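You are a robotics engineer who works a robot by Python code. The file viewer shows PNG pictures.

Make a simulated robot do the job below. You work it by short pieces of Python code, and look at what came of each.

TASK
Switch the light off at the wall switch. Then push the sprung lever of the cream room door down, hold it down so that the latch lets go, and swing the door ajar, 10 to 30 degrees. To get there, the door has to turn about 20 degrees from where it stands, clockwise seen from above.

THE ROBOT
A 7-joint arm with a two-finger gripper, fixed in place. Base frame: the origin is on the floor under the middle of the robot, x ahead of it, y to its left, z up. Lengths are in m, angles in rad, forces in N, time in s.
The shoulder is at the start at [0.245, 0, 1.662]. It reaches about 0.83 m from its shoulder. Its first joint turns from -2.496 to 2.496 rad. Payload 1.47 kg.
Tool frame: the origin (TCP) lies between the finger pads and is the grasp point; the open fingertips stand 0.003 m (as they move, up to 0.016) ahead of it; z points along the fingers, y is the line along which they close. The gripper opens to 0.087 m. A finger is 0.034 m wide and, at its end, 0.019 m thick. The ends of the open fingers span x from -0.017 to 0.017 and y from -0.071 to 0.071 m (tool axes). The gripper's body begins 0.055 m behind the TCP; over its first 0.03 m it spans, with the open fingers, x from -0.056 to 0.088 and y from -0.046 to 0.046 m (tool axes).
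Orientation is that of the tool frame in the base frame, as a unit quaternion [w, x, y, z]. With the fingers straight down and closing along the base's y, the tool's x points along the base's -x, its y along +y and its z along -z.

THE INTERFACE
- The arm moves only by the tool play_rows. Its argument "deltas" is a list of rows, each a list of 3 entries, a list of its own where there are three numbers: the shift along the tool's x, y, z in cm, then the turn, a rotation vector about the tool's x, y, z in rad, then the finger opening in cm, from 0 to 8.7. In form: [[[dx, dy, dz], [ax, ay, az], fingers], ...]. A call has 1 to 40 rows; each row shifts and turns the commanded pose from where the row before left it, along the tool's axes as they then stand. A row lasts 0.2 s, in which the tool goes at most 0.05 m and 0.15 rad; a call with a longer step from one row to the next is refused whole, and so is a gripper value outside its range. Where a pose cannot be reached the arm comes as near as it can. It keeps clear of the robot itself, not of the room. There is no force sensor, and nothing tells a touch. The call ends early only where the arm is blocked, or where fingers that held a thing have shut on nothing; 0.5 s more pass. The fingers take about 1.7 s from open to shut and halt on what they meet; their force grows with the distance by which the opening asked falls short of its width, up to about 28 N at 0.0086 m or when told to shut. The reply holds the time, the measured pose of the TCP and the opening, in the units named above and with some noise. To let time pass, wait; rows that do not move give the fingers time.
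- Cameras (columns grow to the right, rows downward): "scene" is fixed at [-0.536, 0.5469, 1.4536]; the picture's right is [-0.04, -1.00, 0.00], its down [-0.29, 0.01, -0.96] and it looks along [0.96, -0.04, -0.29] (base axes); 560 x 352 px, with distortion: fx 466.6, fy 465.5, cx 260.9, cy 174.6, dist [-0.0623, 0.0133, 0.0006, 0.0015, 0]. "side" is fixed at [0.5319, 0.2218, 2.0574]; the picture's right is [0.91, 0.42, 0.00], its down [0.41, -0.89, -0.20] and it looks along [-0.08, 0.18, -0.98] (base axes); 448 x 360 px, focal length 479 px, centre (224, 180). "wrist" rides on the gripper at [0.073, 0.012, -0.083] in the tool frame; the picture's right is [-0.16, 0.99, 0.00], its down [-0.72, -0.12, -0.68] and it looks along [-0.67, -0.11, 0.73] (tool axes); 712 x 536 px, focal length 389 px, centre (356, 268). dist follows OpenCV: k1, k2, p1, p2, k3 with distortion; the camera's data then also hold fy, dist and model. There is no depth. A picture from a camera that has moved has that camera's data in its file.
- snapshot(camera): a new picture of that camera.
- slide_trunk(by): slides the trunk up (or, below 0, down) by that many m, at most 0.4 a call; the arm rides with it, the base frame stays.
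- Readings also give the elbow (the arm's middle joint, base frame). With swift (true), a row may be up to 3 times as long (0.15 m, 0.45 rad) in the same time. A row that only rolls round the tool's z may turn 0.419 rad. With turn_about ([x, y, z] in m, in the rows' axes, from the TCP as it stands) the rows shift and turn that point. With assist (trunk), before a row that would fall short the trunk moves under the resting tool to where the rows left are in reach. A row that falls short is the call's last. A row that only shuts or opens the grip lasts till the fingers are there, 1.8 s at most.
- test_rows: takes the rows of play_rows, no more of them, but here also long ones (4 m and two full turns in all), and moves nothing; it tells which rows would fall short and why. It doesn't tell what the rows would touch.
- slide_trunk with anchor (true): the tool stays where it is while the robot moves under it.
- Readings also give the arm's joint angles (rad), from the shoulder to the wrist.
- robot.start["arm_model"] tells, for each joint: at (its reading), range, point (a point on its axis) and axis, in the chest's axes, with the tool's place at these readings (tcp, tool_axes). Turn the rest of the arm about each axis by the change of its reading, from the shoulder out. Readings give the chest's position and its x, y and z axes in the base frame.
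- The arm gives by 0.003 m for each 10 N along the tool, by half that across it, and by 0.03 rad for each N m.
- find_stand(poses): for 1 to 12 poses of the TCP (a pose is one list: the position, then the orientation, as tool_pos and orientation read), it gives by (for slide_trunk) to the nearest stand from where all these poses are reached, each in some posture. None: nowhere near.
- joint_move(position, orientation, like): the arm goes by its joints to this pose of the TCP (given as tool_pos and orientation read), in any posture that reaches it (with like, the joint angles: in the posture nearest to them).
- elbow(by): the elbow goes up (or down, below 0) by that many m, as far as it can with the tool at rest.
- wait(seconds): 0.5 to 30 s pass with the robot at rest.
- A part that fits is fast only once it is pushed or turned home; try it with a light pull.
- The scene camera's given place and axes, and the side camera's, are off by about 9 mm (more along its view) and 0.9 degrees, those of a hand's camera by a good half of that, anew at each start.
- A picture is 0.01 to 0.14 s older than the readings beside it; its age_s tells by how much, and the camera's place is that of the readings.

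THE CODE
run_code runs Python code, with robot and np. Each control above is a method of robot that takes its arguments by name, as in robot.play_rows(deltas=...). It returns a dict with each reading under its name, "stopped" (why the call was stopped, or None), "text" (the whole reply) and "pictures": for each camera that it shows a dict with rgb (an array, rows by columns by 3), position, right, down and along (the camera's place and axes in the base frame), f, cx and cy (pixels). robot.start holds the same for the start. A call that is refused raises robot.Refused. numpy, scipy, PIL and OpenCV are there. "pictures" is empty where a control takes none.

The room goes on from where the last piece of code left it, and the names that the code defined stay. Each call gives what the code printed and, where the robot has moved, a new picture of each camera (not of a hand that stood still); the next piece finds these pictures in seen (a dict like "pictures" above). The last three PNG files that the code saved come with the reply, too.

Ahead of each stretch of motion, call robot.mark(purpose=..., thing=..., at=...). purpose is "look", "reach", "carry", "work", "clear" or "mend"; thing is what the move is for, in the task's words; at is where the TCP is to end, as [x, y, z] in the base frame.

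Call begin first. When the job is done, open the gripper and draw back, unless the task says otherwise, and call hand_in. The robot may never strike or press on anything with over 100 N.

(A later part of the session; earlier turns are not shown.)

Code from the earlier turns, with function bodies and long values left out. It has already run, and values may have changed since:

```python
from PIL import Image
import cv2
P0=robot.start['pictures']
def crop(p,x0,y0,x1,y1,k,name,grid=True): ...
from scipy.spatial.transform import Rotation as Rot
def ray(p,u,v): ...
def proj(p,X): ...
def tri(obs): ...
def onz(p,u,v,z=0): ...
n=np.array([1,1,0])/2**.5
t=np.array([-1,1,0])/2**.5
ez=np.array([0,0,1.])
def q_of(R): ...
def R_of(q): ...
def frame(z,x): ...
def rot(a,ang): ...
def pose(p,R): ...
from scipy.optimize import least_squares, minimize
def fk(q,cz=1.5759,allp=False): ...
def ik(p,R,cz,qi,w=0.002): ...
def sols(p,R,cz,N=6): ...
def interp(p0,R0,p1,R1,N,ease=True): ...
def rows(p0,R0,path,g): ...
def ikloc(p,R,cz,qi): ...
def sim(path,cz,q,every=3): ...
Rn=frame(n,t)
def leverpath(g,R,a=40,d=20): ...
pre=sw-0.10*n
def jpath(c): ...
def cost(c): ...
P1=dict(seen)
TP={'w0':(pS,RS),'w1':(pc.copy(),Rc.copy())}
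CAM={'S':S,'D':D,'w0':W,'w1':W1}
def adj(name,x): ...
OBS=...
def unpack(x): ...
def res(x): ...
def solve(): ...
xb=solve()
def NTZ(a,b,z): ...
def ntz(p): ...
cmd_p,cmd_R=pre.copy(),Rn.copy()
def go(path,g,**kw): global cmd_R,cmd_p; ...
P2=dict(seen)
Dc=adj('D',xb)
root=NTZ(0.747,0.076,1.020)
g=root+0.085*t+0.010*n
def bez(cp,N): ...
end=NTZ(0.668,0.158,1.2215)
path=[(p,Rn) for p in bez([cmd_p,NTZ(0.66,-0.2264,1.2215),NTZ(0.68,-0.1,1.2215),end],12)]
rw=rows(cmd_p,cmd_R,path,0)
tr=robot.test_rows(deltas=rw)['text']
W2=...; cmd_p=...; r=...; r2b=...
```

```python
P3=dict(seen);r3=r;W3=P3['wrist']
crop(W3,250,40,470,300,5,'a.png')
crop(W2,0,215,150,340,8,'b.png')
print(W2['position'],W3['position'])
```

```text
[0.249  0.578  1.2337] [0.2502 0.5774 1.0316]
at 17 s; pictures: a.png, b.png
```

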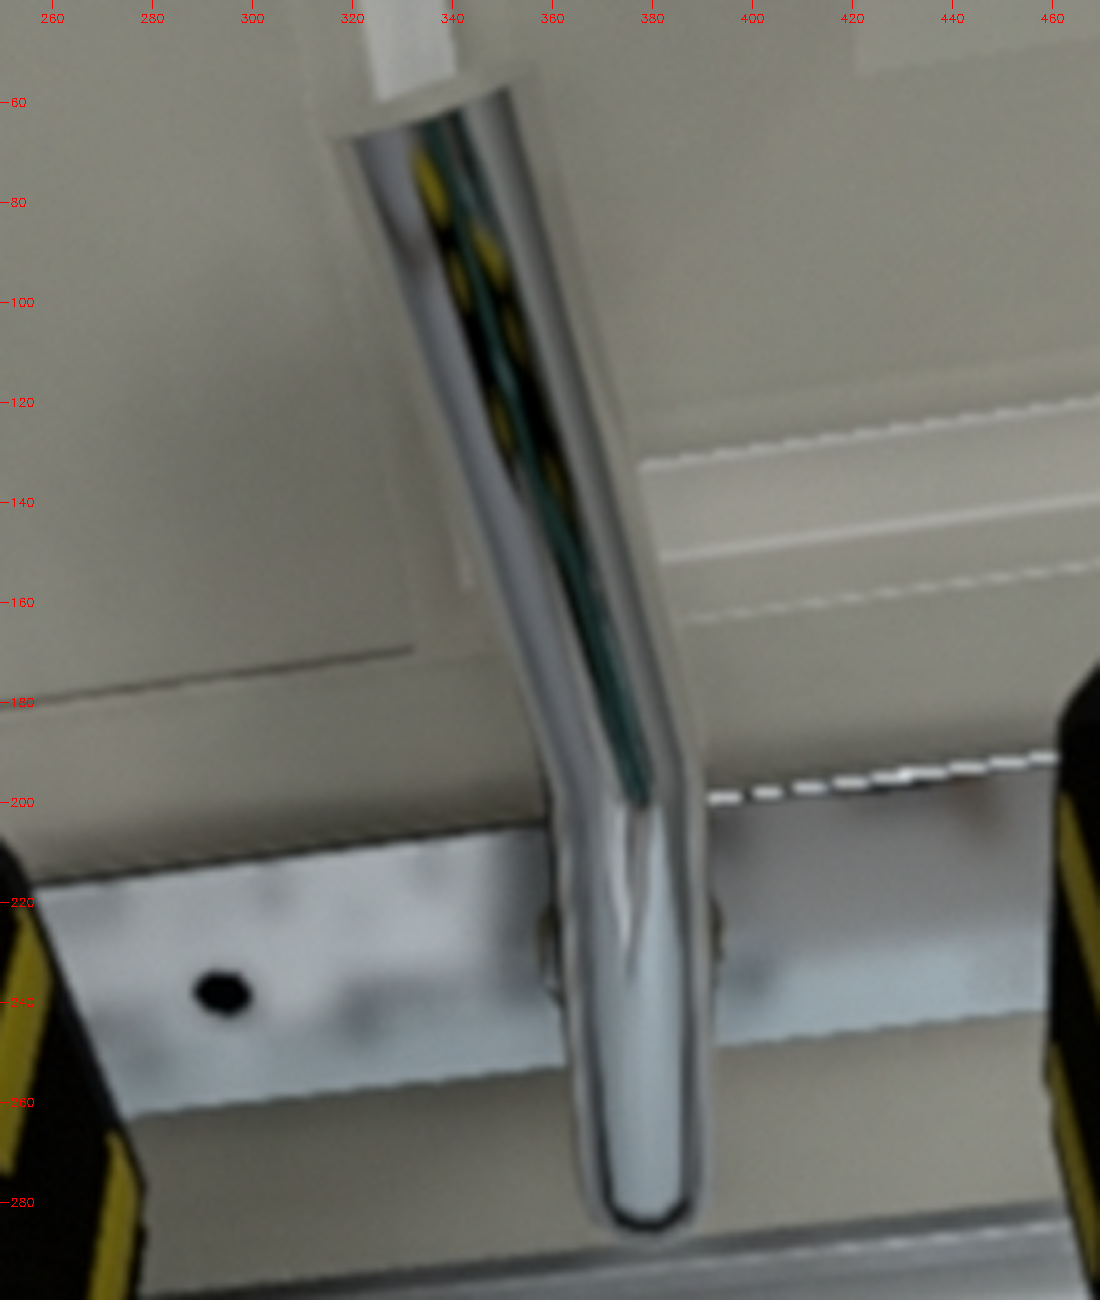

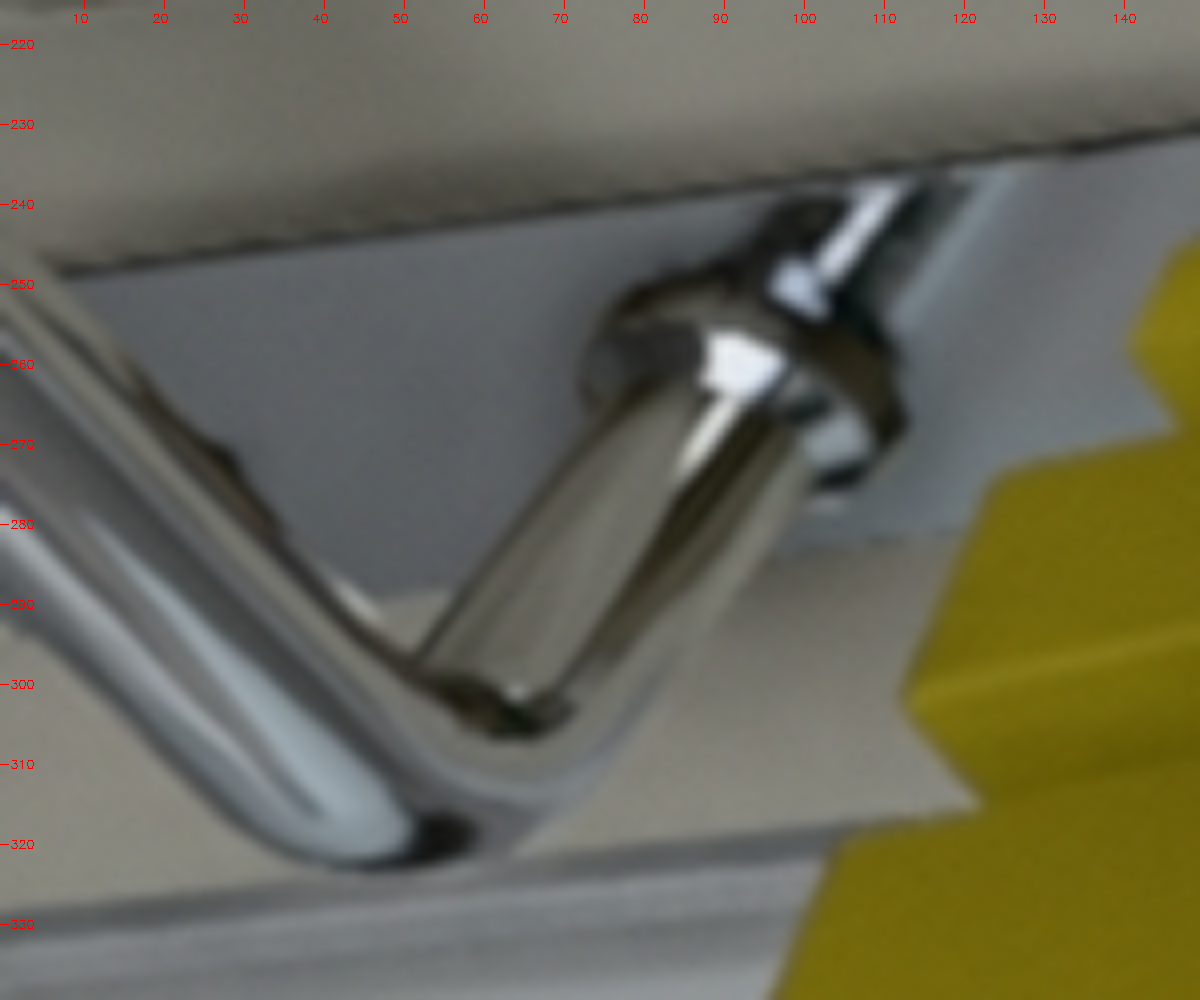

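```python
CAM['w2']=W2;CAM['w3']=W3
TP['w2']=(np.array(r2b['tool_pos']),R_of(r2b['orientation']));TP['w3']=(np.array(r3['tool_pos']),R_of(r3['orientation']))
OBS['lev_tip'].append(('w3',335.7,60));OBS['lev_bend']+=[('w3',379,275),('w2',53,312)]
OBS['lev_root']=[('S',219,216),('D',285.5,111),('w0',488,258),('w2',93,261.5),('w3',375.7,230)]
OBS['lev_kink']=[('S',217,227.5),('D',256,94.5),('w0',495.5,217.5),('w3',375,197)]
OBS['key']=[('S',220.3,236.2),('D',283.5,118.5),('w3',294,238.3)]
names=list(OBS);xb=solve()
C3=adj('w3',xb);X=unpack(xb)
d=(X['lev_tip']-C3['position'])@C3['along'];print('dia',np.hypot(357-315,54-67)/388.6*d)
Dc=adj('D',xb);print('door bottom',ntz(onz(Dc,200.3,45,0.008)),ntz(onz(Dc,235.7,136.7,0.008)),ntz(onz(Dc,261.3,203.7,0.008)))
for z in(0.1,0.2,0.25,0.3,0.35,0.4):print(ntz(onz(Dc,196.2,11,z)),ntz(onz(Dc,197.5,22,z)))
```

```text
chi2 34.097235124118356 86
[[-0.0011  0.0018  0.0026  0.0004  0.0174  0.0088]
 [ 0.0021 -0.0004 -0.0083 -0.     -0.0028  0.0049]
 [-0.0023 -0.0026  0.004  -0.0041  0.0041 -0.0096]] [0.0044 0.0055 0.0148 0.0155]
sw_TL [ 0.7919 -0.1852  1.2336] [0.0013 0.0012 0.0006]
sw_TR [ 0.7925 -0.2691  1.2336] [0.0015 0.0012 0.0006]
sw_BL [ 0.7918 -0.1852  1.1507] [0.0014 0.0012 0.0009]
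sw_BR [ 0.7924 -0.2691  1.1507] [0.0015 0.0012 0.0009]
screwL [ 0.7904 -0.1956  1.1929] [0.0015 0.0012 0.0008]
screwR [ 0.7908 -0.2581  1.1925] [0.0016 0.0012 0.0008]
rk_TL [ 0.7808 -0.205   1.22  ] [0.0015 0.0012 0.0007]
rk_TR [ 0.781  -0.2486  1.2197] [0.0015 0.0012 0.0007]
rk_BL [ 0.7858 -0.2044  1.1651] [0.0025 0.0014 0.0012]
rk_BR [ 0.7851 -0.2476  1.1651] [0.0032 0.002  0.0014]
lev_tip [0.748  0.1903 1.0163] [0.0018 0.0015 0.0009]
lev_bend [0.7482 0.0775 1.0198] [0.0016 0.0017 0.0011]
pl_TL [0.798  0.0946 1.0795] [0.0016 0.0017 0.0012]
pl_TR [0.7982 0.0545 1.0796] [0.0016 0.0017 0.0012]
pl_BL [0.7981 0.0946 0.9301] [0.0017 0.0017 0.0015]
pl_BR [0.7982 0.0544 0.93  ] [0.0016 0.0017 0.0015]
f1 [ 0.3841 -0.1203  0.0001] [0.0046 0.0041 0.003 ]
lev_root [0.7951 0.076  1.02  ] [0.0019 0.0018 0.0013]
lev_kink [0.7434 0.1323 1.024 ] [0.0021 0.0019 0.001 ]
key [0.7959 0.0754 0.9648] [0.0018 0.0018 0.001 ]
dia 0.016338188017552602
door bottom [0.7945 0.7977 0.008 ] [0.7964 0.33   0.008 ] [0.7966 0.0114 0.008 ]
[0.82   0.9131 0.1   ] [0.8077 0.8604 0.1   ]
[0.8053 0.8549 0.2   ] [0.7937 0.8049 0.2   ]
[0.798  0.8258 0.25  ] [0.7867 0.7772 0.25  ]
[0.7907 0.7968 0.3   ] [0.7796 0.7495 0.3   ]
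[0.7833 0.7677 0.35  ] [0.7726 0.7217 0.35  ]
[0.776  0.7386 0.4   ] [0.7656 0.694  0.4   ]
at 17 s; pictures: none, as the robot has not moved
```

```python
root=NTZ(0.748,0.0755,1.020);H=NTZ(0.791,0.80,0)
g=NTZ(0.756,0.159,1.0204);Rg=rot(n,-np.radians(7.5))@Rn
def lp(a,d,back=0):
    Rl=rot(n,-np.radians(a));Rd=rot(ez,-np.radians(d))
    return H+Rd@(root+Rl@(g-root)-back*n-H),Rd@Rl@Rg
for up in (0,0.05,0.10,0.13,0.16,0.20):
    off=up*ez
    pa=[(cmd_p,Rn),lp(0,0,0.04),lp(0,0)]+[lp(a,0) for a in(10,20,30,40,50)]+[lp(45,3),lp(45,6),lp(45,10),lp(45,15),lp(45,20),lp(20,20),lp(0,20),lp(0,20,0.03),lp(0,20,0.06),lp(0,20,0.09)]
    print(up,robot.test_rows(deltas=rows(cmd_p,cmd_R,[(p+off,R) for p,R in pa],0))['text'])
```

```text
0 would fall short: row 2, 3, 4, 5, 6, 7, 8, 9, 13, 14, 15, 16, 17, 18 (row 2: joint 7 at its end (1 is at the shoulder); short by 0.042 m and 0.122 rad; the last pose is in reach with the trunk moved by -0.1 m; with assist the robot looks for a place from which the rows are in reach)
0.05 would fall short: row 3, 4, 5, 6, 7, 8, 15, 16, 17, 18 (row 3: joint 7 at its end (1 is at the shoulder); short by 0.02 m and 0.0 rad; the last pose is in reach with the trunk moved by -0.05 m; with assist the robot looks for a place from which the rows are in reach)
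0.1 every row is in reach
0.13 every row is in reach
0.16 every row is in reach
0.2 every row is in reach
at 17 s; pictures: scene, wrist, side
```

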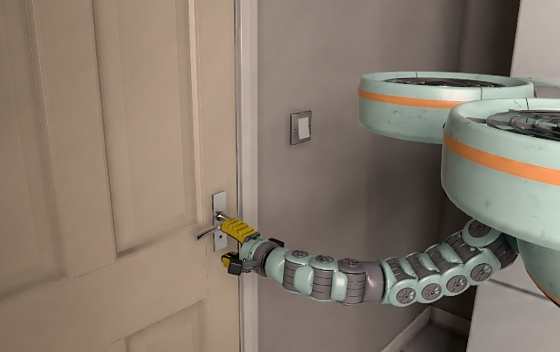

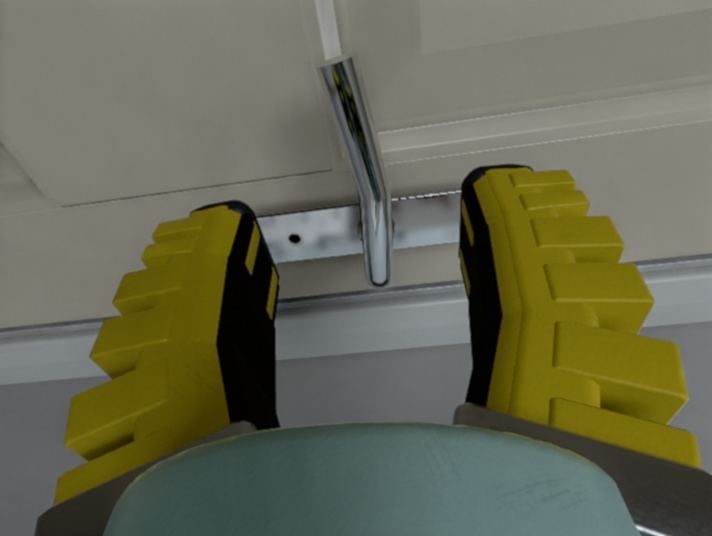

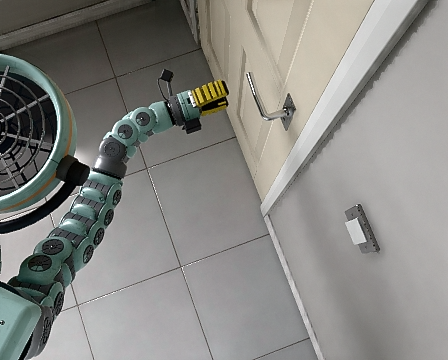

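```python
robot.mark(purpose="reach",thing="lever of the cream room door",at=g.tolist())
r=robot.slide_trunk(by=-0.13,anchor=True);print(r['text'])
e=np.array(r['tool_pos'])-cmd_p;print(1000*ntz(e))
pa=[lp(0,0,0.04),lp(0,0)]+[lp(a,0) for a in(10,20,30,40,50)]+[lp(45,3),lp(45,6),lp(45,10),lp(45,15),lp(45,20),lp(20,20),lp(0,20),lp(0,20,0.03),lp(0,20,0.06),lp(0,20,0.09)]
tr=robot.test_rows(deltas=rows(cmd_p,cmd_R,pa,0))['text'];print(tr)
if 'every row' in tr and np.linalg.norm(e)<0.004:
    path=interp(cmd_p,cmd_R,g,Rg,6)
    r=go(path+[path[-1]],[5.0]*6+[0.0])
```

```text
time_s: 20.2
tool_pos: [0.3593, 0.5839, 1.0202]
orientation: [0.27, 0.269, 0.655, 0.653]
gripper_width: 0.052
joint angles: [-1.812, 0.326, 0.106, 0.293, -1.031, -0.349, 2.445]
elbow: [0.2154, 0.2959, 0.9384]
trunk travel left (down, up): [-0.473, 0.767]
chest position: [-0.001, 0.0008, 1.0982]
chest axes: [[1.0, 0.0, 0.0], [0.0, 1.0, 0.0], [0.0, 0.0, 1.0]]
[-1.0569  0.8162  0.2   ]
every row is in reach
time_s: 23.2
tool_pos: [0.4228, 0.6487, 1.02]
orientation: [0.312, 0.226, 0.671, 0.633]
gripper_width: 0.0044
joint angles: [-1.665, 0.48, 0.084, 0.054, -1.445, -0.239, 2.873]
elbow: [0.2461, 0.3416, 1.0095]
joints allow a turn about the tool's z of: [0.175, -6.283]
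trunk travel left (down, up): [-0.473, 0.767]
chest position: [0.0003, -0.0003, 1.0984]
chest axes: [[1.0, 0.0, 0.0002], [0.0, 1.0, 0.0009], [-0.0002, -0.0009, 1.0]]
ntz [0.7577 0.1597 1.02  ] err mm [ 1.6649  0.7354 -0.4   ] rot err [-0.0022  0.0033  0.0026]
at 23 s; pictures: scene, wrist, side
```

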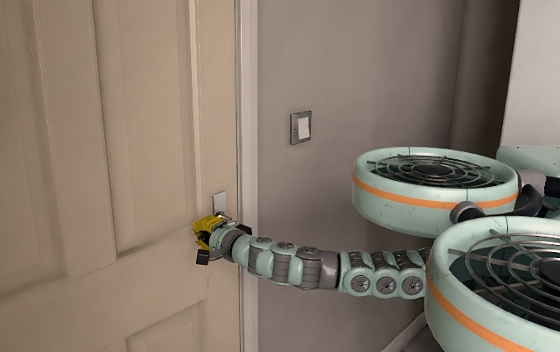

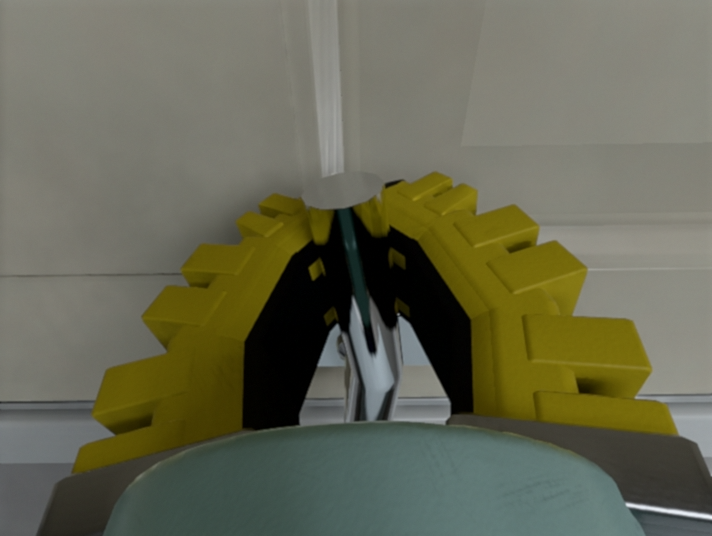

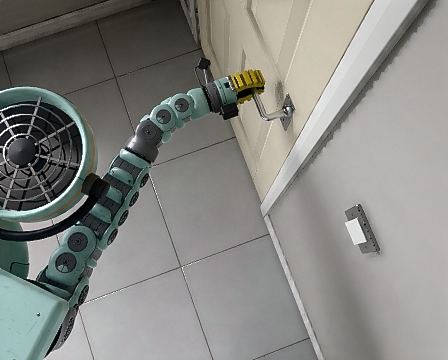

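```python
P4=dict(seen);r4=r
def lev_state(r,a,d=0):
    Rd=rot(ez,-np.radians(d));p=H+Rd.T@(np.array(r['tool_pos'])-H);v=ntz(p-root);v0=ntz(g-root)
    print('cmd',a,'meas angle',round(np.degrees(np.arctan2(v0[2],v0[1])-np.arctan2(v[2],v[1])),2),'radius',round(np.hypot(v[1],v[2]),4),'tool err mm',1000*cmd_R.T@(np.array(r['tool_pos'])-cmd_p))
lev_state(r,0)
robot.mark(purpose="work",thing="lever of the cream room door",at=lp(28,0)[0].tolist())
r=go([lp(a,0) for a in(3,8,14,20,25,28)],0.0);lev_state(r,28)
```

```text
cmd 0 meas angle 0.27 radius 0.0842 tool err mm [ 0.7813 -0.3006  1.6649]
time_s: 24.9
tool_pos: [0.4287, 0.6423, 0.9834]
orientation: [0.456, 0.058, 0.705, 0.54]
gripper_width: 0.0014
joint angles: [-1.733, 0.463, 0.14, 0.037, -1.555, -0.223, 2.567]
elbow: [0.2476, 0.3319, 0.987]
joints allow a turn about the tool's z of: [0.524, -6.109]
trunk travel left (down, up): [-0.473, 0.767]
chest position: [0.0003, -0.0001, 1.0985]
chest axes: [[1.0, 0.0, 0.0003], [0.0, 1.0, 0.0011], [-0.0003, -0.0011, 1.0]]
ntz [0.7573 0.151  0.9834] err mm [1.3114 1.6241 2.2477] rot err [0.0004 0.0009 0.0021]
cmd 28 meas angle 26.13 radius 0.0839 tool err mm [0.017  2.773  1.3114]
at 25 s; pictures: scene, wrist, side
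```

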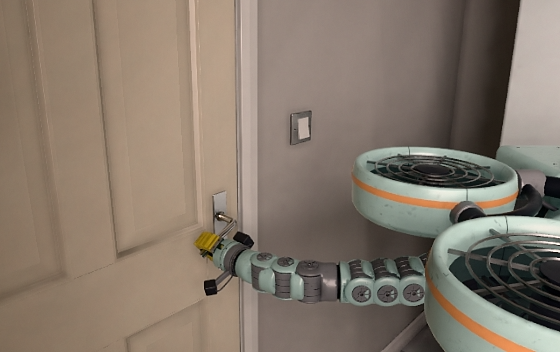

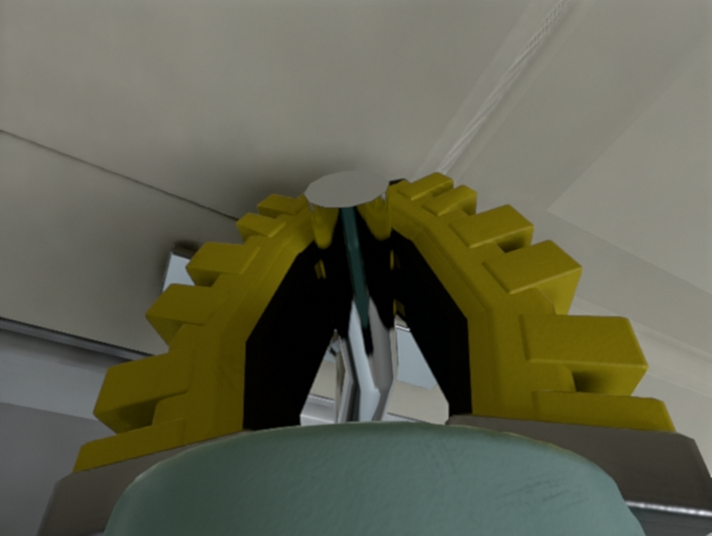

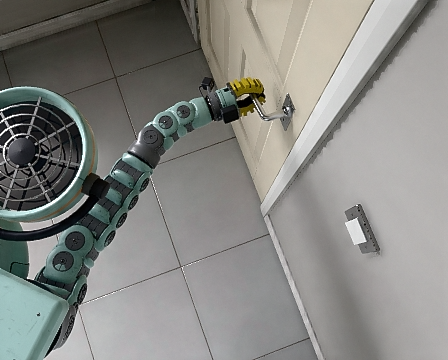

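```python
lag=2.8;a=28
robot.mark(purpose="work",thing="lever of the cream room door",at=lp(40,0)[0].tolist())
while a<45:
    a+=3.5
    r=go([lp(a,0)],0.0);lev_state(r,a)
    l2=1000*(cmd_R.T@(np.array(r['tool_pos'])-cmd_p))[1]
    if r['stopped'] or l2-lag>1.6 or l2>5.5: break
    lag=l2
print(a,r['stopped'])
```

```text
time_s: 25.4
tool_pos: [0.4307, 0.6403, 0.9776]
orientation: [0.474, 0.037, 0.706, 0.525]
gripper_width: 0.0
joint angles: [-1.751, 0.457, 0.154, 0.037, -1.564, -0.222, 2.529]
elbow: [0.2482, 0.3326, 0.9832]
joints allow a turn about the tool's z of: [0.524, -6.109]
trunk travel left (down, up): [-0.473, 0.767]
chest position: [0.001, 0.0001, 1.0993]
chest axes: [[1.0, 0.0, -0.0001], [0.0, 1.0, 0.0], [0.0001, 0.0, 1.0]]
ntz [0.7573 0.1482 0.9776] err mm [1.3114 1.3051 0.8876] rot err [-0.0014 -0.0005 -0.0014]
cmd 31.5 meas angle 30.52 radius 0.0842 tool err mm [0.4557 1.5111 1.3114]
time_s: 26.0
tool_pos: [0.4326, 0.6379, 0.9735]
orientation: [0.49, 0.015, 0.706, 0.511]
gripper_width: 0.0
joint angles: [-1.765, 0.452, 0.164, 0.037, -1.578, -0.218, 2.492]
elbow: [0.2472, 0.3315, 0.9805]
joints allow a turn about the tool's z of: [0.698, -6.109]
trunk travel left (down, up): [-0.473, 0.767]
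chest position: [0.0013, 0.0005, 1.0993]
chest axes: [[1.0, 0.0, 0.0002], [0.0, 1.0, 0.0005], [-0.0002, -0.0005, 1.0]]
ntz [0.757  0.1452 0.9735] err mm [0.9578 1.0404 1.066 ] rot err [-0.0014 -0.0026 -0.0003]
cmd 35.0 meas angle 34.0 radius 0.0838 tool err mm [0.0469 1.4888 0.9578]
time_s: 26.5
tool_pos: [0.4333, 0.6372, 0.9699]
orientation: [0.504, -0.009, 0.707, 0.496]
gripper_width: 0.0
joint angles: [-1.799, 0.45, 0.192, 0.035, -1.576, -0.211, 2.445]
elbow: [0.2483, 0.3287, 0.9775]
joints allow a turn about the tool's z of: [0.698, -5.934]
trunk travel left (down, up): [-0.473, 0.767]
chest position: [0.0011, 0.0006, 1.0992]
chest axes: [[1.0, 0.0, -0.0001], [0.0, 1.0, 0.0007], [0.0001, -0.0007, 1.0]]
ntz [0.757  0.1442 0.9699] err mm [0.9578 3.0823 1.5669] rot err [-0.0033 -0.0001  0.0047]
cmd 38.5 meas angle 36.38 radius 0.085 tool err mm [1.014  3.3057 0.9578]
38.5 None
at 26 s; pictures: scene, wrist, side
```

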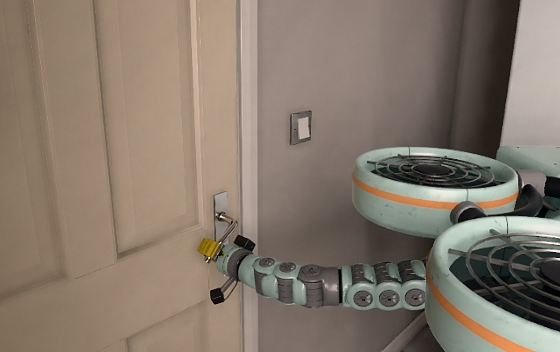

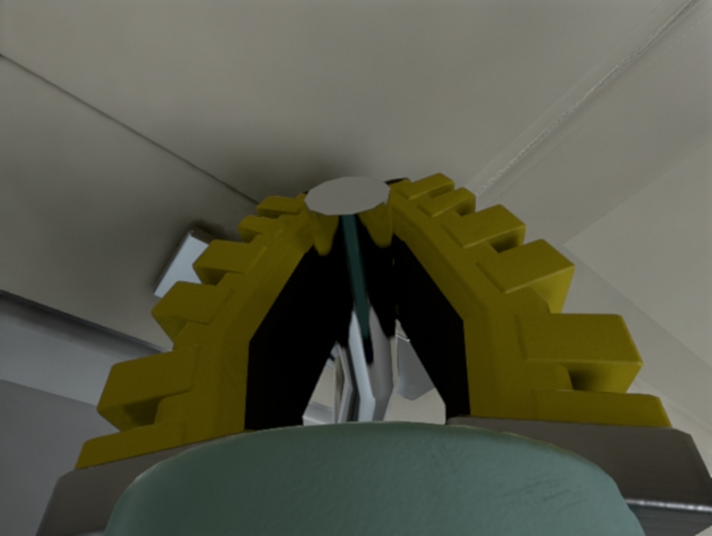

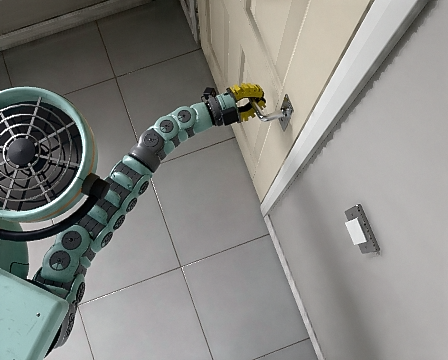

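```python
P5=dict(seen)
Image.fromarray(np.hstack([crop(P['side'],265,80,315,145,12,None) for P in(P3,P4,P5)])).save('a.png')
Image.fromarray(np.hstack([crop(P['scene'],195,170,255,265,9,None) for P in(P3,P4,P5)])).save('b.png')
def shift(Pa,Pb,cam,x0,y0,x1,y1):
    A,B=[cv2.cvtColor(P[cam]['rgb'][y0:y1,x0:x1],cv2.COLOR_RGB2GRAY).astype(np.float32) for P in(Pa,Pb)]
    return cv2.findTransformECC(A,B,np.eye(2,3,dtype=np.float32),cv2.MOTION_TRANSLATION)[1][:,2]
for P in(P4,P5):print(shift(P3,P,'scene',20,150,185,340))
```

```text
[0.3185 0.3104]
[0.8865 0.7097]
at 26 s; pictures: a.png, b.png
```

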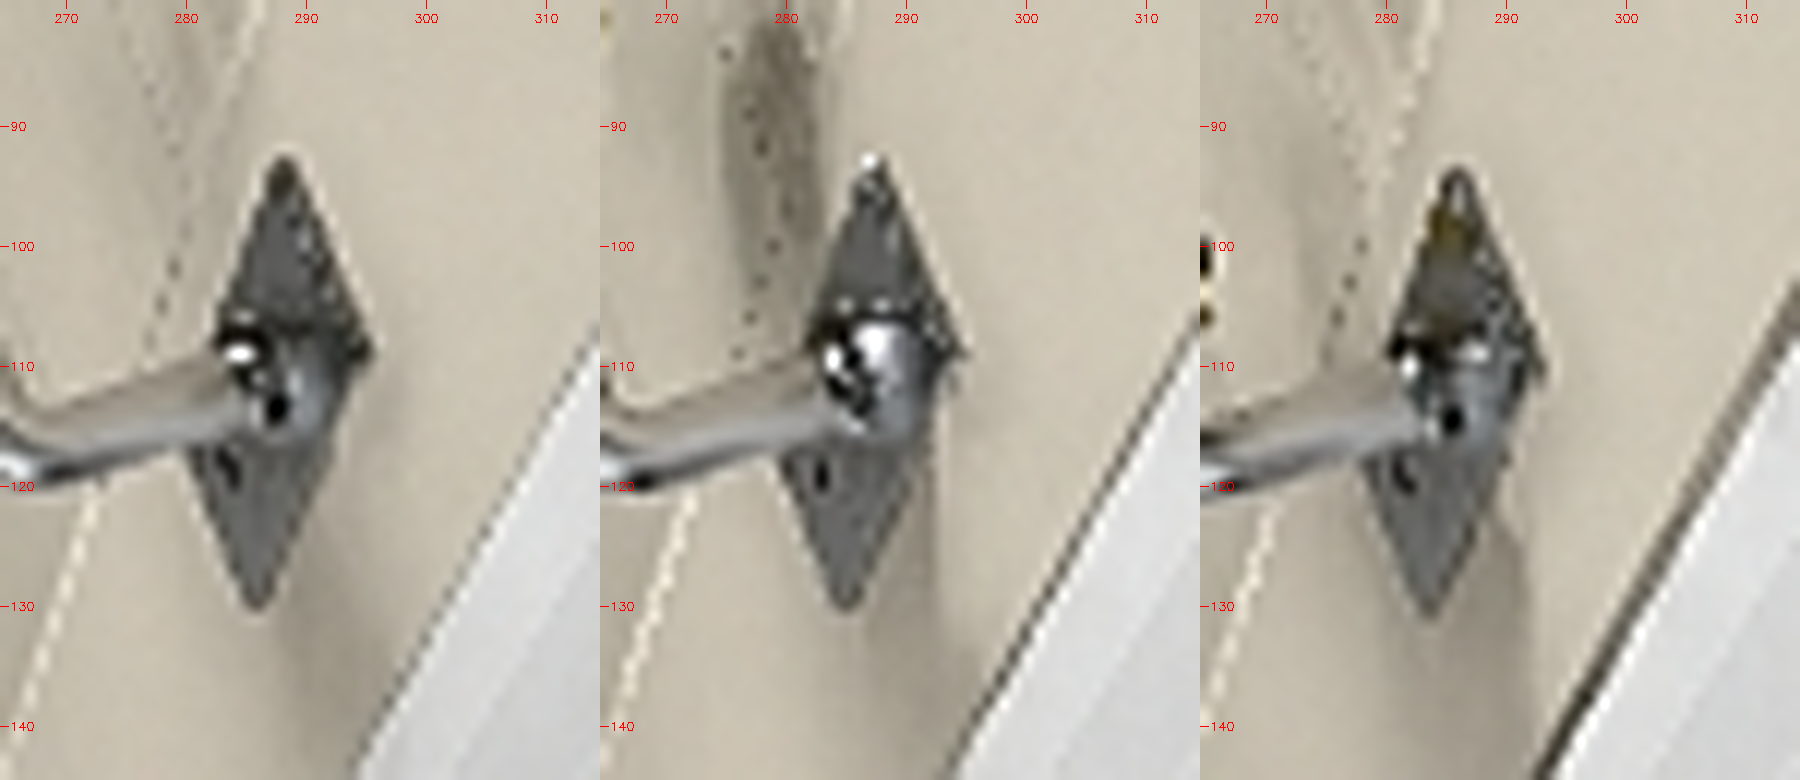

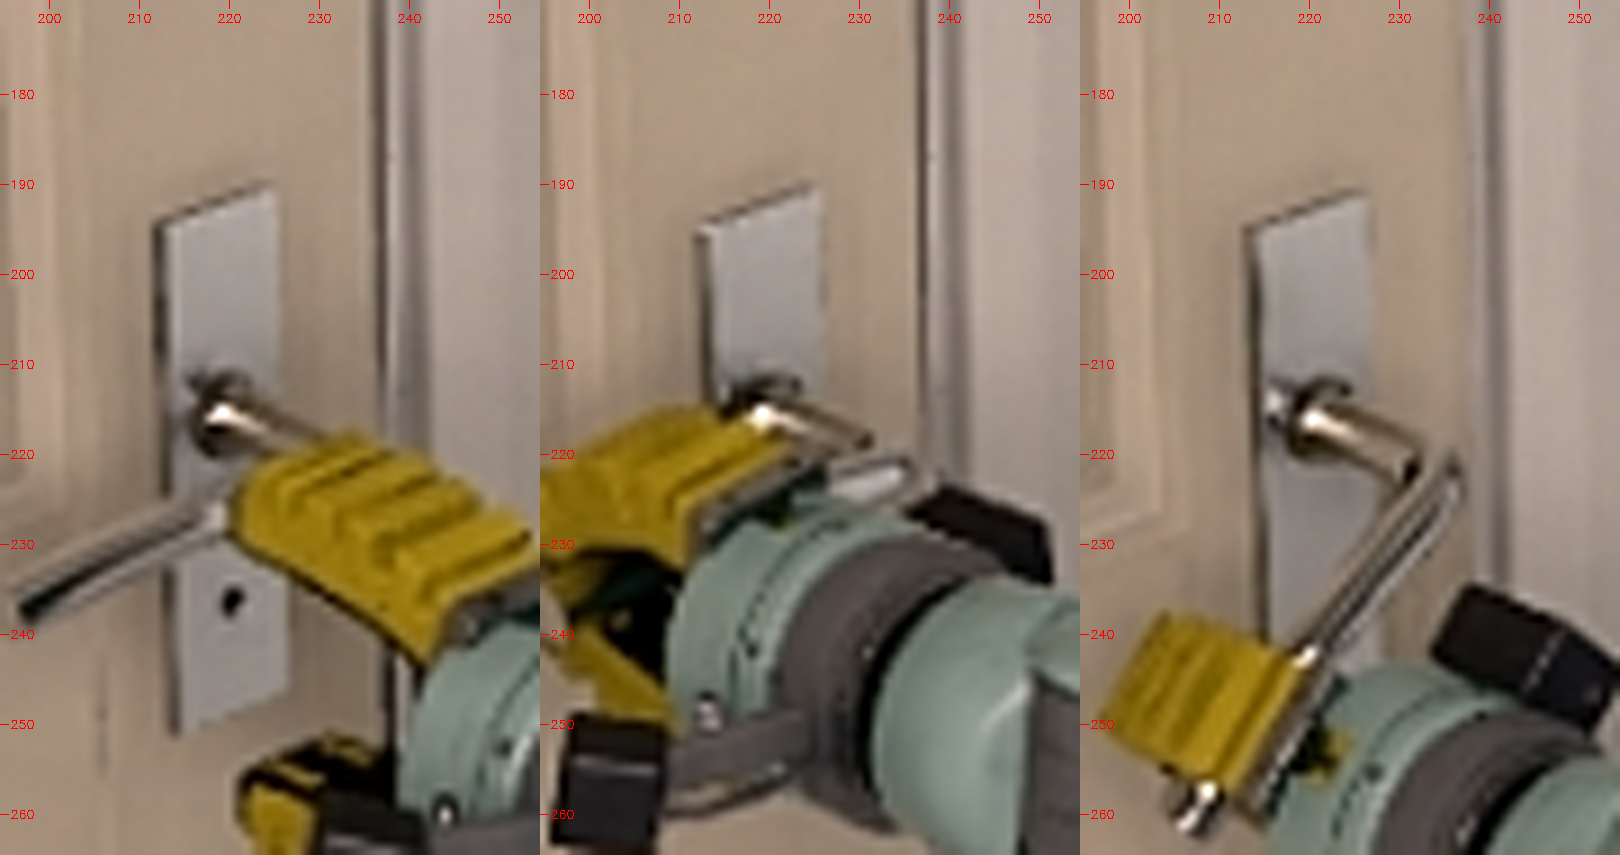

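```python
robot.mark(purpose="work",thing="cream room door",at=lp(36,19.6)[0].tolist())
r=go([lp(38,0.4),lp(38,1.0)],0.0);lev_state(r,38,1.0)
sn=robot.snapshot(camera='scene')['pictures'];sh=shift(P3,sn,'scene',20,150,185,340);print(sh)
ez_err=(cmd_R.T@(np.array(r['tool_pos'])-cmd_p))[2]
if not r['stopped'] and sh[0]>2.0 and ez_err<0.005:
    path=[lp(36,d) for d in(1.8,3,4.5,6.2,8,9.8,11.6,13.4,15.1,16.6,17.8,18.7,19.3,19.6)]
    tr=robot.test_rows(deltas=rows(cmd_p,cmd_R,path,0))['text'];print(tr)
    if 'every row' in tr:
        r=go(path,0.0);lev_state(r,36,19.6)
```

```text
time_s: 27.2
tool_pos: [0.4258, 0.6283, 0.9708]
orientation: [0.507, 0.003, 0.707, 0.493]
gripper_width: 0.0
joint angles: [-1.909, 0.442, 0.248, 0.044, -1.51, -0.218, 2.416]
elbow: [0.2353, 0.3246, 0.977]
joints allow a turn about the tool's z of: [0.698, -6.109]
trunk travel left (down, up): [-0.473, 0.767]
chest position: [0.0009, 0.0005, 1.0993]
chest axes: [[1.0, 0.0, -0.0003], [0.0, 1.0, 0.0005], [0.0003, -0.0005, 1.0]]
ntz [0.7454 0.1432 0.9708] err mm [0.8475 0.9328 1.8925] rot err [-0.001  -0.0002 -0.0008]
cmd 38 meas angle 36.57 radius 0.0831 tool err mm [-0.6857  2.0023  0.8311]
[3.5826 2.3492]
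every row is in reach
time_s: 29.5
tool_pos: [0.3108, 0.5493, 0.9688]
orientation: [0.546, 0.09, 0.704, 0.446]
gripper_width: 0.0
joint angles: [-2.119, 0.33, 0.175, 0.218, -1.29, -0.447, 2.058]
elbow: [0.1489, 0.2857, 0.9277]
joints allow a turn about the tool's z of: [0.873, 0.0]
trunk travel left (down, up): [-0.472, 0.768]
chest position: [-0.0001, 0.0003, 1.0968]
chest axes: [[1.0, 0.0, -0.0002], [0.0, 1.0, 0.0006], [0.0002, -0.0006, 1.0]]
stopped in row 10: the arm was blocked; the commanded pose is now the measured one
ntz [0.6082 0.1686 0.9688] err mm [ 70.4496 -24.4354  -2.4435] rot err [0.0024 0.0063 0.1145]
cmd 36 meas angle 37.09 radius 0.0854 tool err mm [ 2.1266 -1.3506 74.5645]
at 30 s; pictures: scene, wrist, side
```

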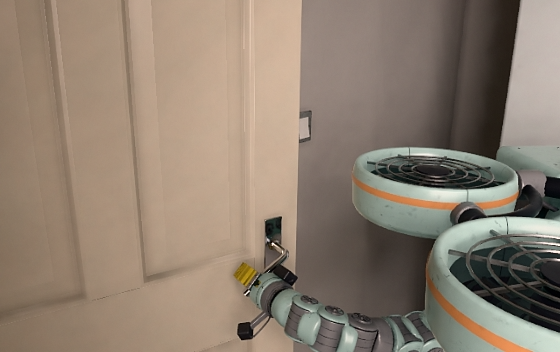

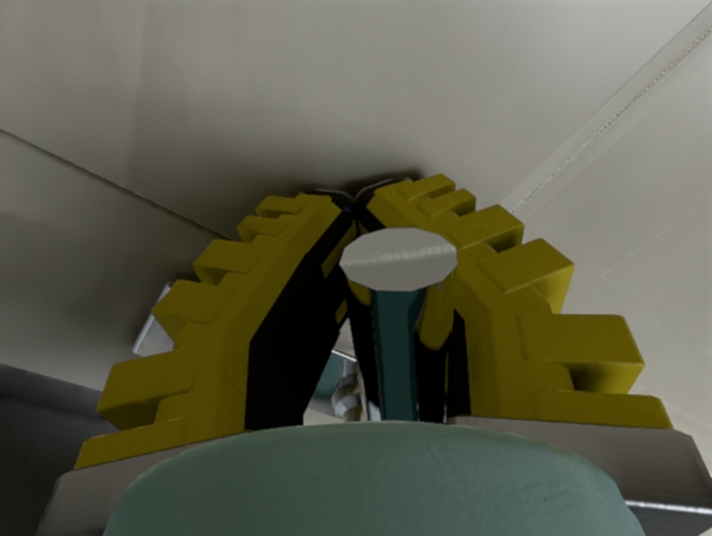

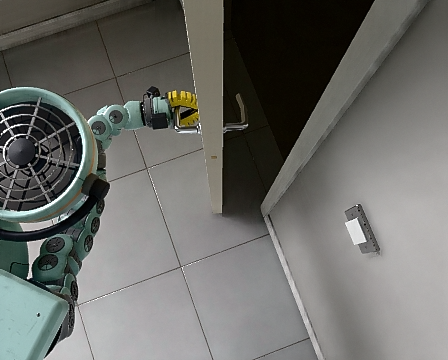

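```python
P6=dict(seen);r6=r
cmd_p=np.array(r['tool_pos']);cmd_R=R_of(r['orientation'])
crop(P6['side'],0,40,280,360,4,'a.png');crop(P6['scene'],220,140,560,352,4,'b.png')
for d in(12.5,13,13.5):print(d,1000*cmd_R.T@(cmd_p-lp(36,d)[0]),Rot.from_matrix(cmd_R@lp(36,d)[1].T).as_rotvec())
for A in ([36]*7,[30,24,18,12,6,2,0]):
    print(robot.test_rows(deltas=rows(cmd_p,cmd_R,[lp(a,d) for a,d in zip(A,(14,15,16,17,18,19,19.6))]+[lp(0,19.6),lp(0,19.6,.04),lp(0,19.6,.08)],0))['text'])
print(fk(np.array(r['joint angles']),1.0968,True)[2])
```

```text
12.5 [ 2.2125 -1.3324 -6.8241] [-0.0031  0.0059 -0.0095]
13 [ 1.9857 -1.4947 -1.0918] [-0.0031  0.0059 -0.0007]
13.5 [ 1.7226 -1.6914  4.6378] [-0.0031  0.0059  0.008 ]
every row is in reach
every row is in reach
[[0.245  0.     1.1818]
 [0.2065 0.0631 1.0472]
 [0.1503 0.1164 0.9982]
 [0.1303 0.2727 0.8959]
 [0.1165 0.3152 0.9104]
 [0.1495 0.4346 0.938 ]
 [0.2004 0.4663 0.9376]]
at 30 s; pictures: scene, wrist, side, a.png, b.png
```

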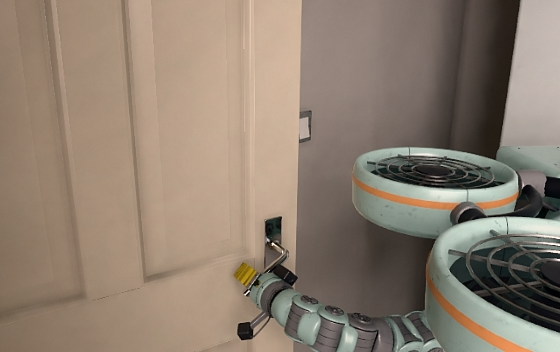

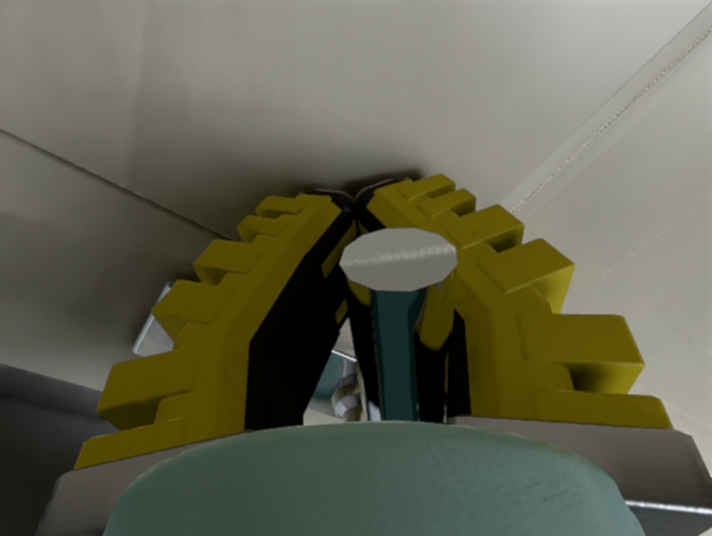

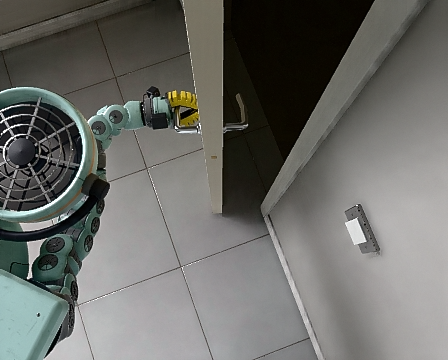

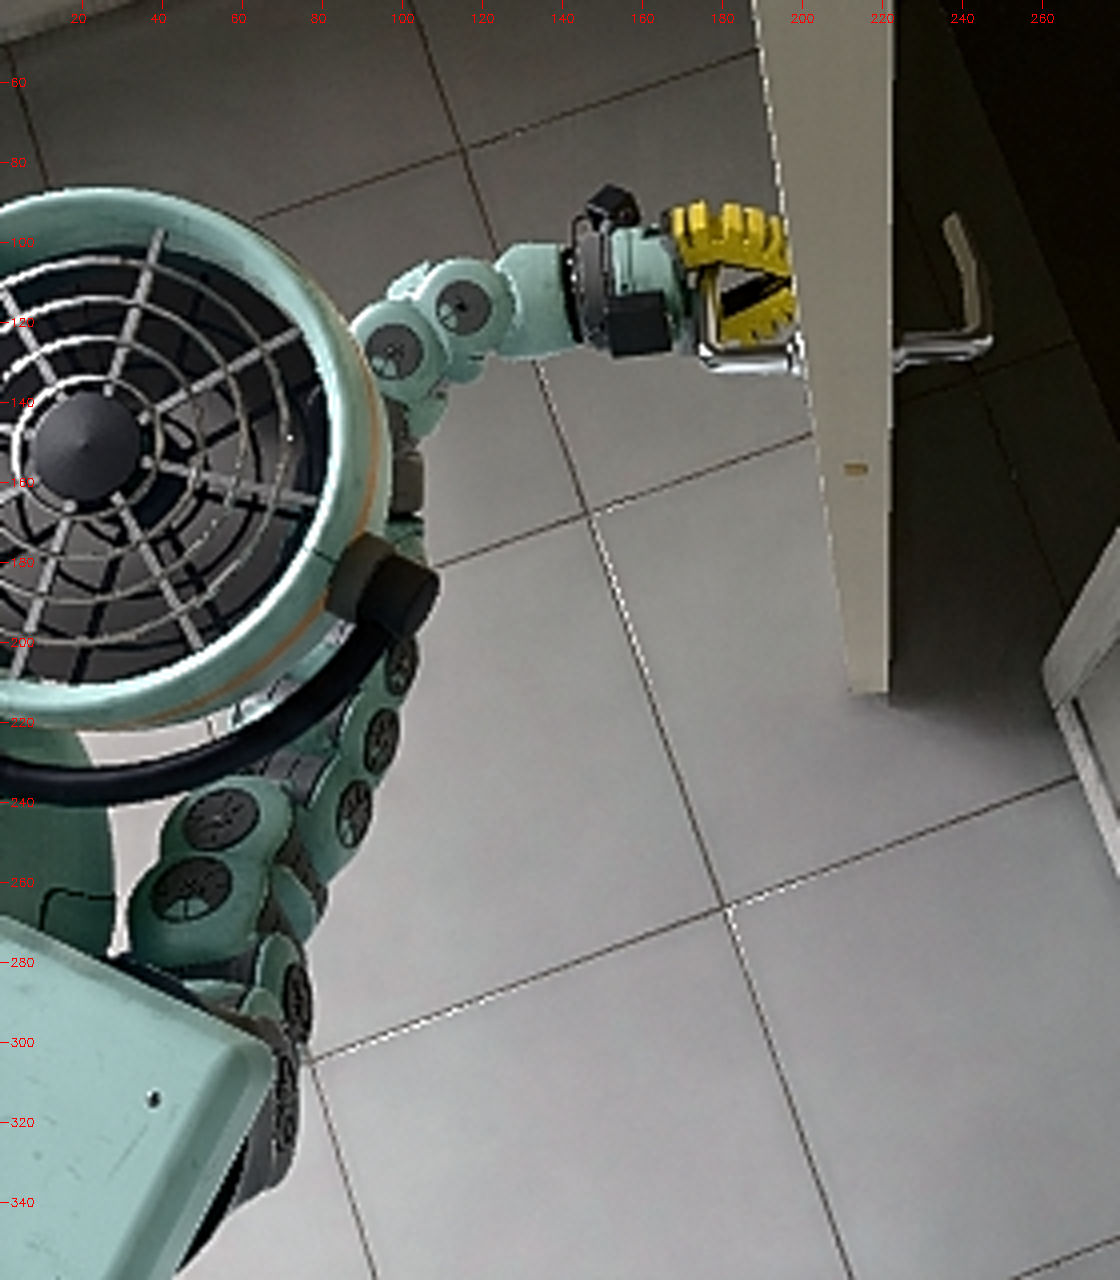

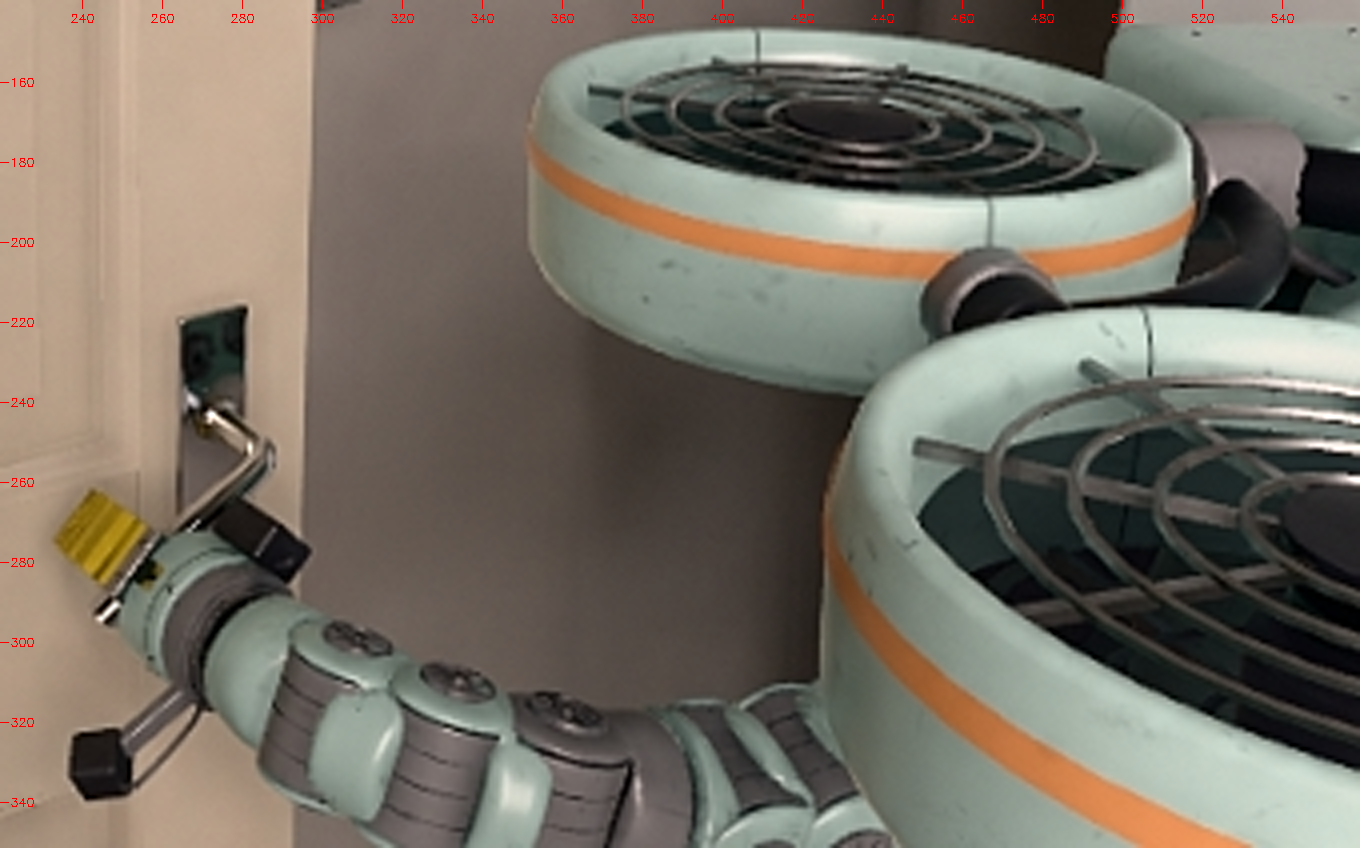

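```python
Sc=adj('S',xb);Dc=adj('D',xb)
def door_from_plate(uv,key='pl_TL'):
    f=lambda d:proj(Sc,H+rot(ez,-np.radians(d[0]))@(X[key]-H))-uv
    s=least_squares(f,[15.]);return s.x,s.fun
print(door_from_plate([264.5,219.3]),door_from_plate([281,215.8],'pl_TR'))
v=ntz(onz(Dc,211.5,212.3,0.008)-H);print(v,np.degrees(np.arctan2(-v[0],-v[1])))
def tst(rw): return robot.test_rows(deltas=rw)['text']
print('roll-',tst([[[0,0,0],[0,0,-0.1],0]]*3))
print('roll+',tst([[[0,0,0],[0,0,0.1],0]]*6))
for nm,dv in [('back',-cmd_R[:,2]),('up',ez),('down',-ez),('-x',np.array([-1.,0,0])),('-y',np.array([0,-1.,0])),('+y',np.array([0,1.,0]))]:
    print(nm,tst(rows(cmd_p,cmd_R,[(cmd_p+dv*0.01*i,cmd_R) for i in range(1,16)],0)))
# self-motion of the arm at the present pose
qn=np.array(r6['joint angles']);p_,R_=fk(qn,1.0968);q=qn.copy()
for q1 in np.arange(-2.2,-1.0,0.1):
    f=lambda y:np.r_[fk(np.r_[q1,y],1.0968)[0]-p_,0.3*cv2.Rodrigues(fk(np.r_[q1,y],1.0968)[1]@R_.T)[0].ravel()]
    s=least_squares(f,q[1:]);q=np.r_[q1,s.x];ps=fk(q,1.0968,True)[2];print(q.round(2),round(np.linalg.norm(s.fun),4),ps[2].round(3),ps[3].round(3))
crop(P6['side'],0,200,120,330,9,'a.png');
```

```text
(array([15.5807]), array([ 0.2538, -0.4047])) (array([15.6832]), array([ 0.3868, -0.6603]))
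[-0.2084 -0.7509  0.008 ] 15.51453958032365
roll- every row is in reach
roll+ every row is in reach
back every row is in reach
up every row is in reach
down would fall short: row 15 (row 15: the arm can't take that pose from this posture; short by 0.008 m and 0.0 rad; the last pose is in reach with the trunk moved by -0.05 m; with assist the robot looks for a place from which the rows are in reach)
-x would fall short: row 14, 15 (row 14: the arm can't take that pose from this posture; short by 0.01 m and 0.0 rad; no clear posture reaches the last pose from here; it does with the tool turned by [-0.087, 0.157, 0.192] rad about the base axes; with assist the robot looks for a place from which the rows are in reach)
-y every row is in reach
+y would fall short: row 6, 7, 8, 9, 10, 11, 12, 13, 14, 15 (row 6: the arm can't take that pose from this posture; short by 0.009 m and 0.0 rad; no clear posture reaches the last pose from here; with assist the robot looks for a place from which the rows are in reach)
[-2.2   0.34  0.23  0.19 -1.25 -0.44  2.13] 0.0 [0.141 0.109 1.   ] [0.127 0.271 0.905]
[-2.1   0.33  0.16  0.22 -1.3  -0.45  2.05] 0.0 [0.153 0.118 0.998] [0.131 0.273 0.894]
[-2.    0.32  0.08  0.24 -1.38 -0.45  2.  ] 0.0 [0.165 0.126 0.997] [0.132 0.275 0.887]
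[-1.9   0.32  0.    0.25 -1.47 -0.45  1.97] 0.0 [0.178 0.133 0.996] [0.131 0.276 0.884]
[-1.8   0.32 -0.08  0.25 -1.57 -0.45  1.97] 0.0 [0.192 0.139 0.996] [0.13  0.276 0.884]
[-1.7   0.32 -0.16  0.25 -1.67 -0.45  1.98] 0.0 [0.206 0.143 0.995] [0.13  0.276 0.886]
[-1.6   0.31 -0.24  0.23 -1.77 -0.45  2.02] 0.0 [0.221 0.146 0.995] [0.131 0.274 0.891]
[-1.5   0.31 -0.31  0.22 -1.87 -0.45  2.07] 0.0 [0.235 0.147 0.994] [0.134 0.272 0.897]
[-1.4   0.3  -0.38  0.19 -1.97 -0.46  2.14] 0.0 [0.25  0.146 0.993] [0.139 0.27  0.905]
[-1.3   0.3  -0.45  0.16 -2.05 -0.47  2.2 ] 0.0 [0.264 0.144 0.992] [0.147 0.268 0.914]
[-1.2   0.3  -0.51  0.13 -2.12 -0.49  2.28] 0.0 [0.278 0.141 0.991] [0.156 0.267 0.924]
[-1.1   0.3  -0.56  0.09 -2.16 -0.52  2.36] 0.0 [0.292 0.137 0.992] [0.169 0.267 0.936]
[-1.    0.32 -0.61  0.03 -2.13 -0.55  2.47] 0.0 [0.307 0.134 0.996] [0.186 0.271 0.953]
at 30 s; pictures: scene, wrist, side, a.png
```

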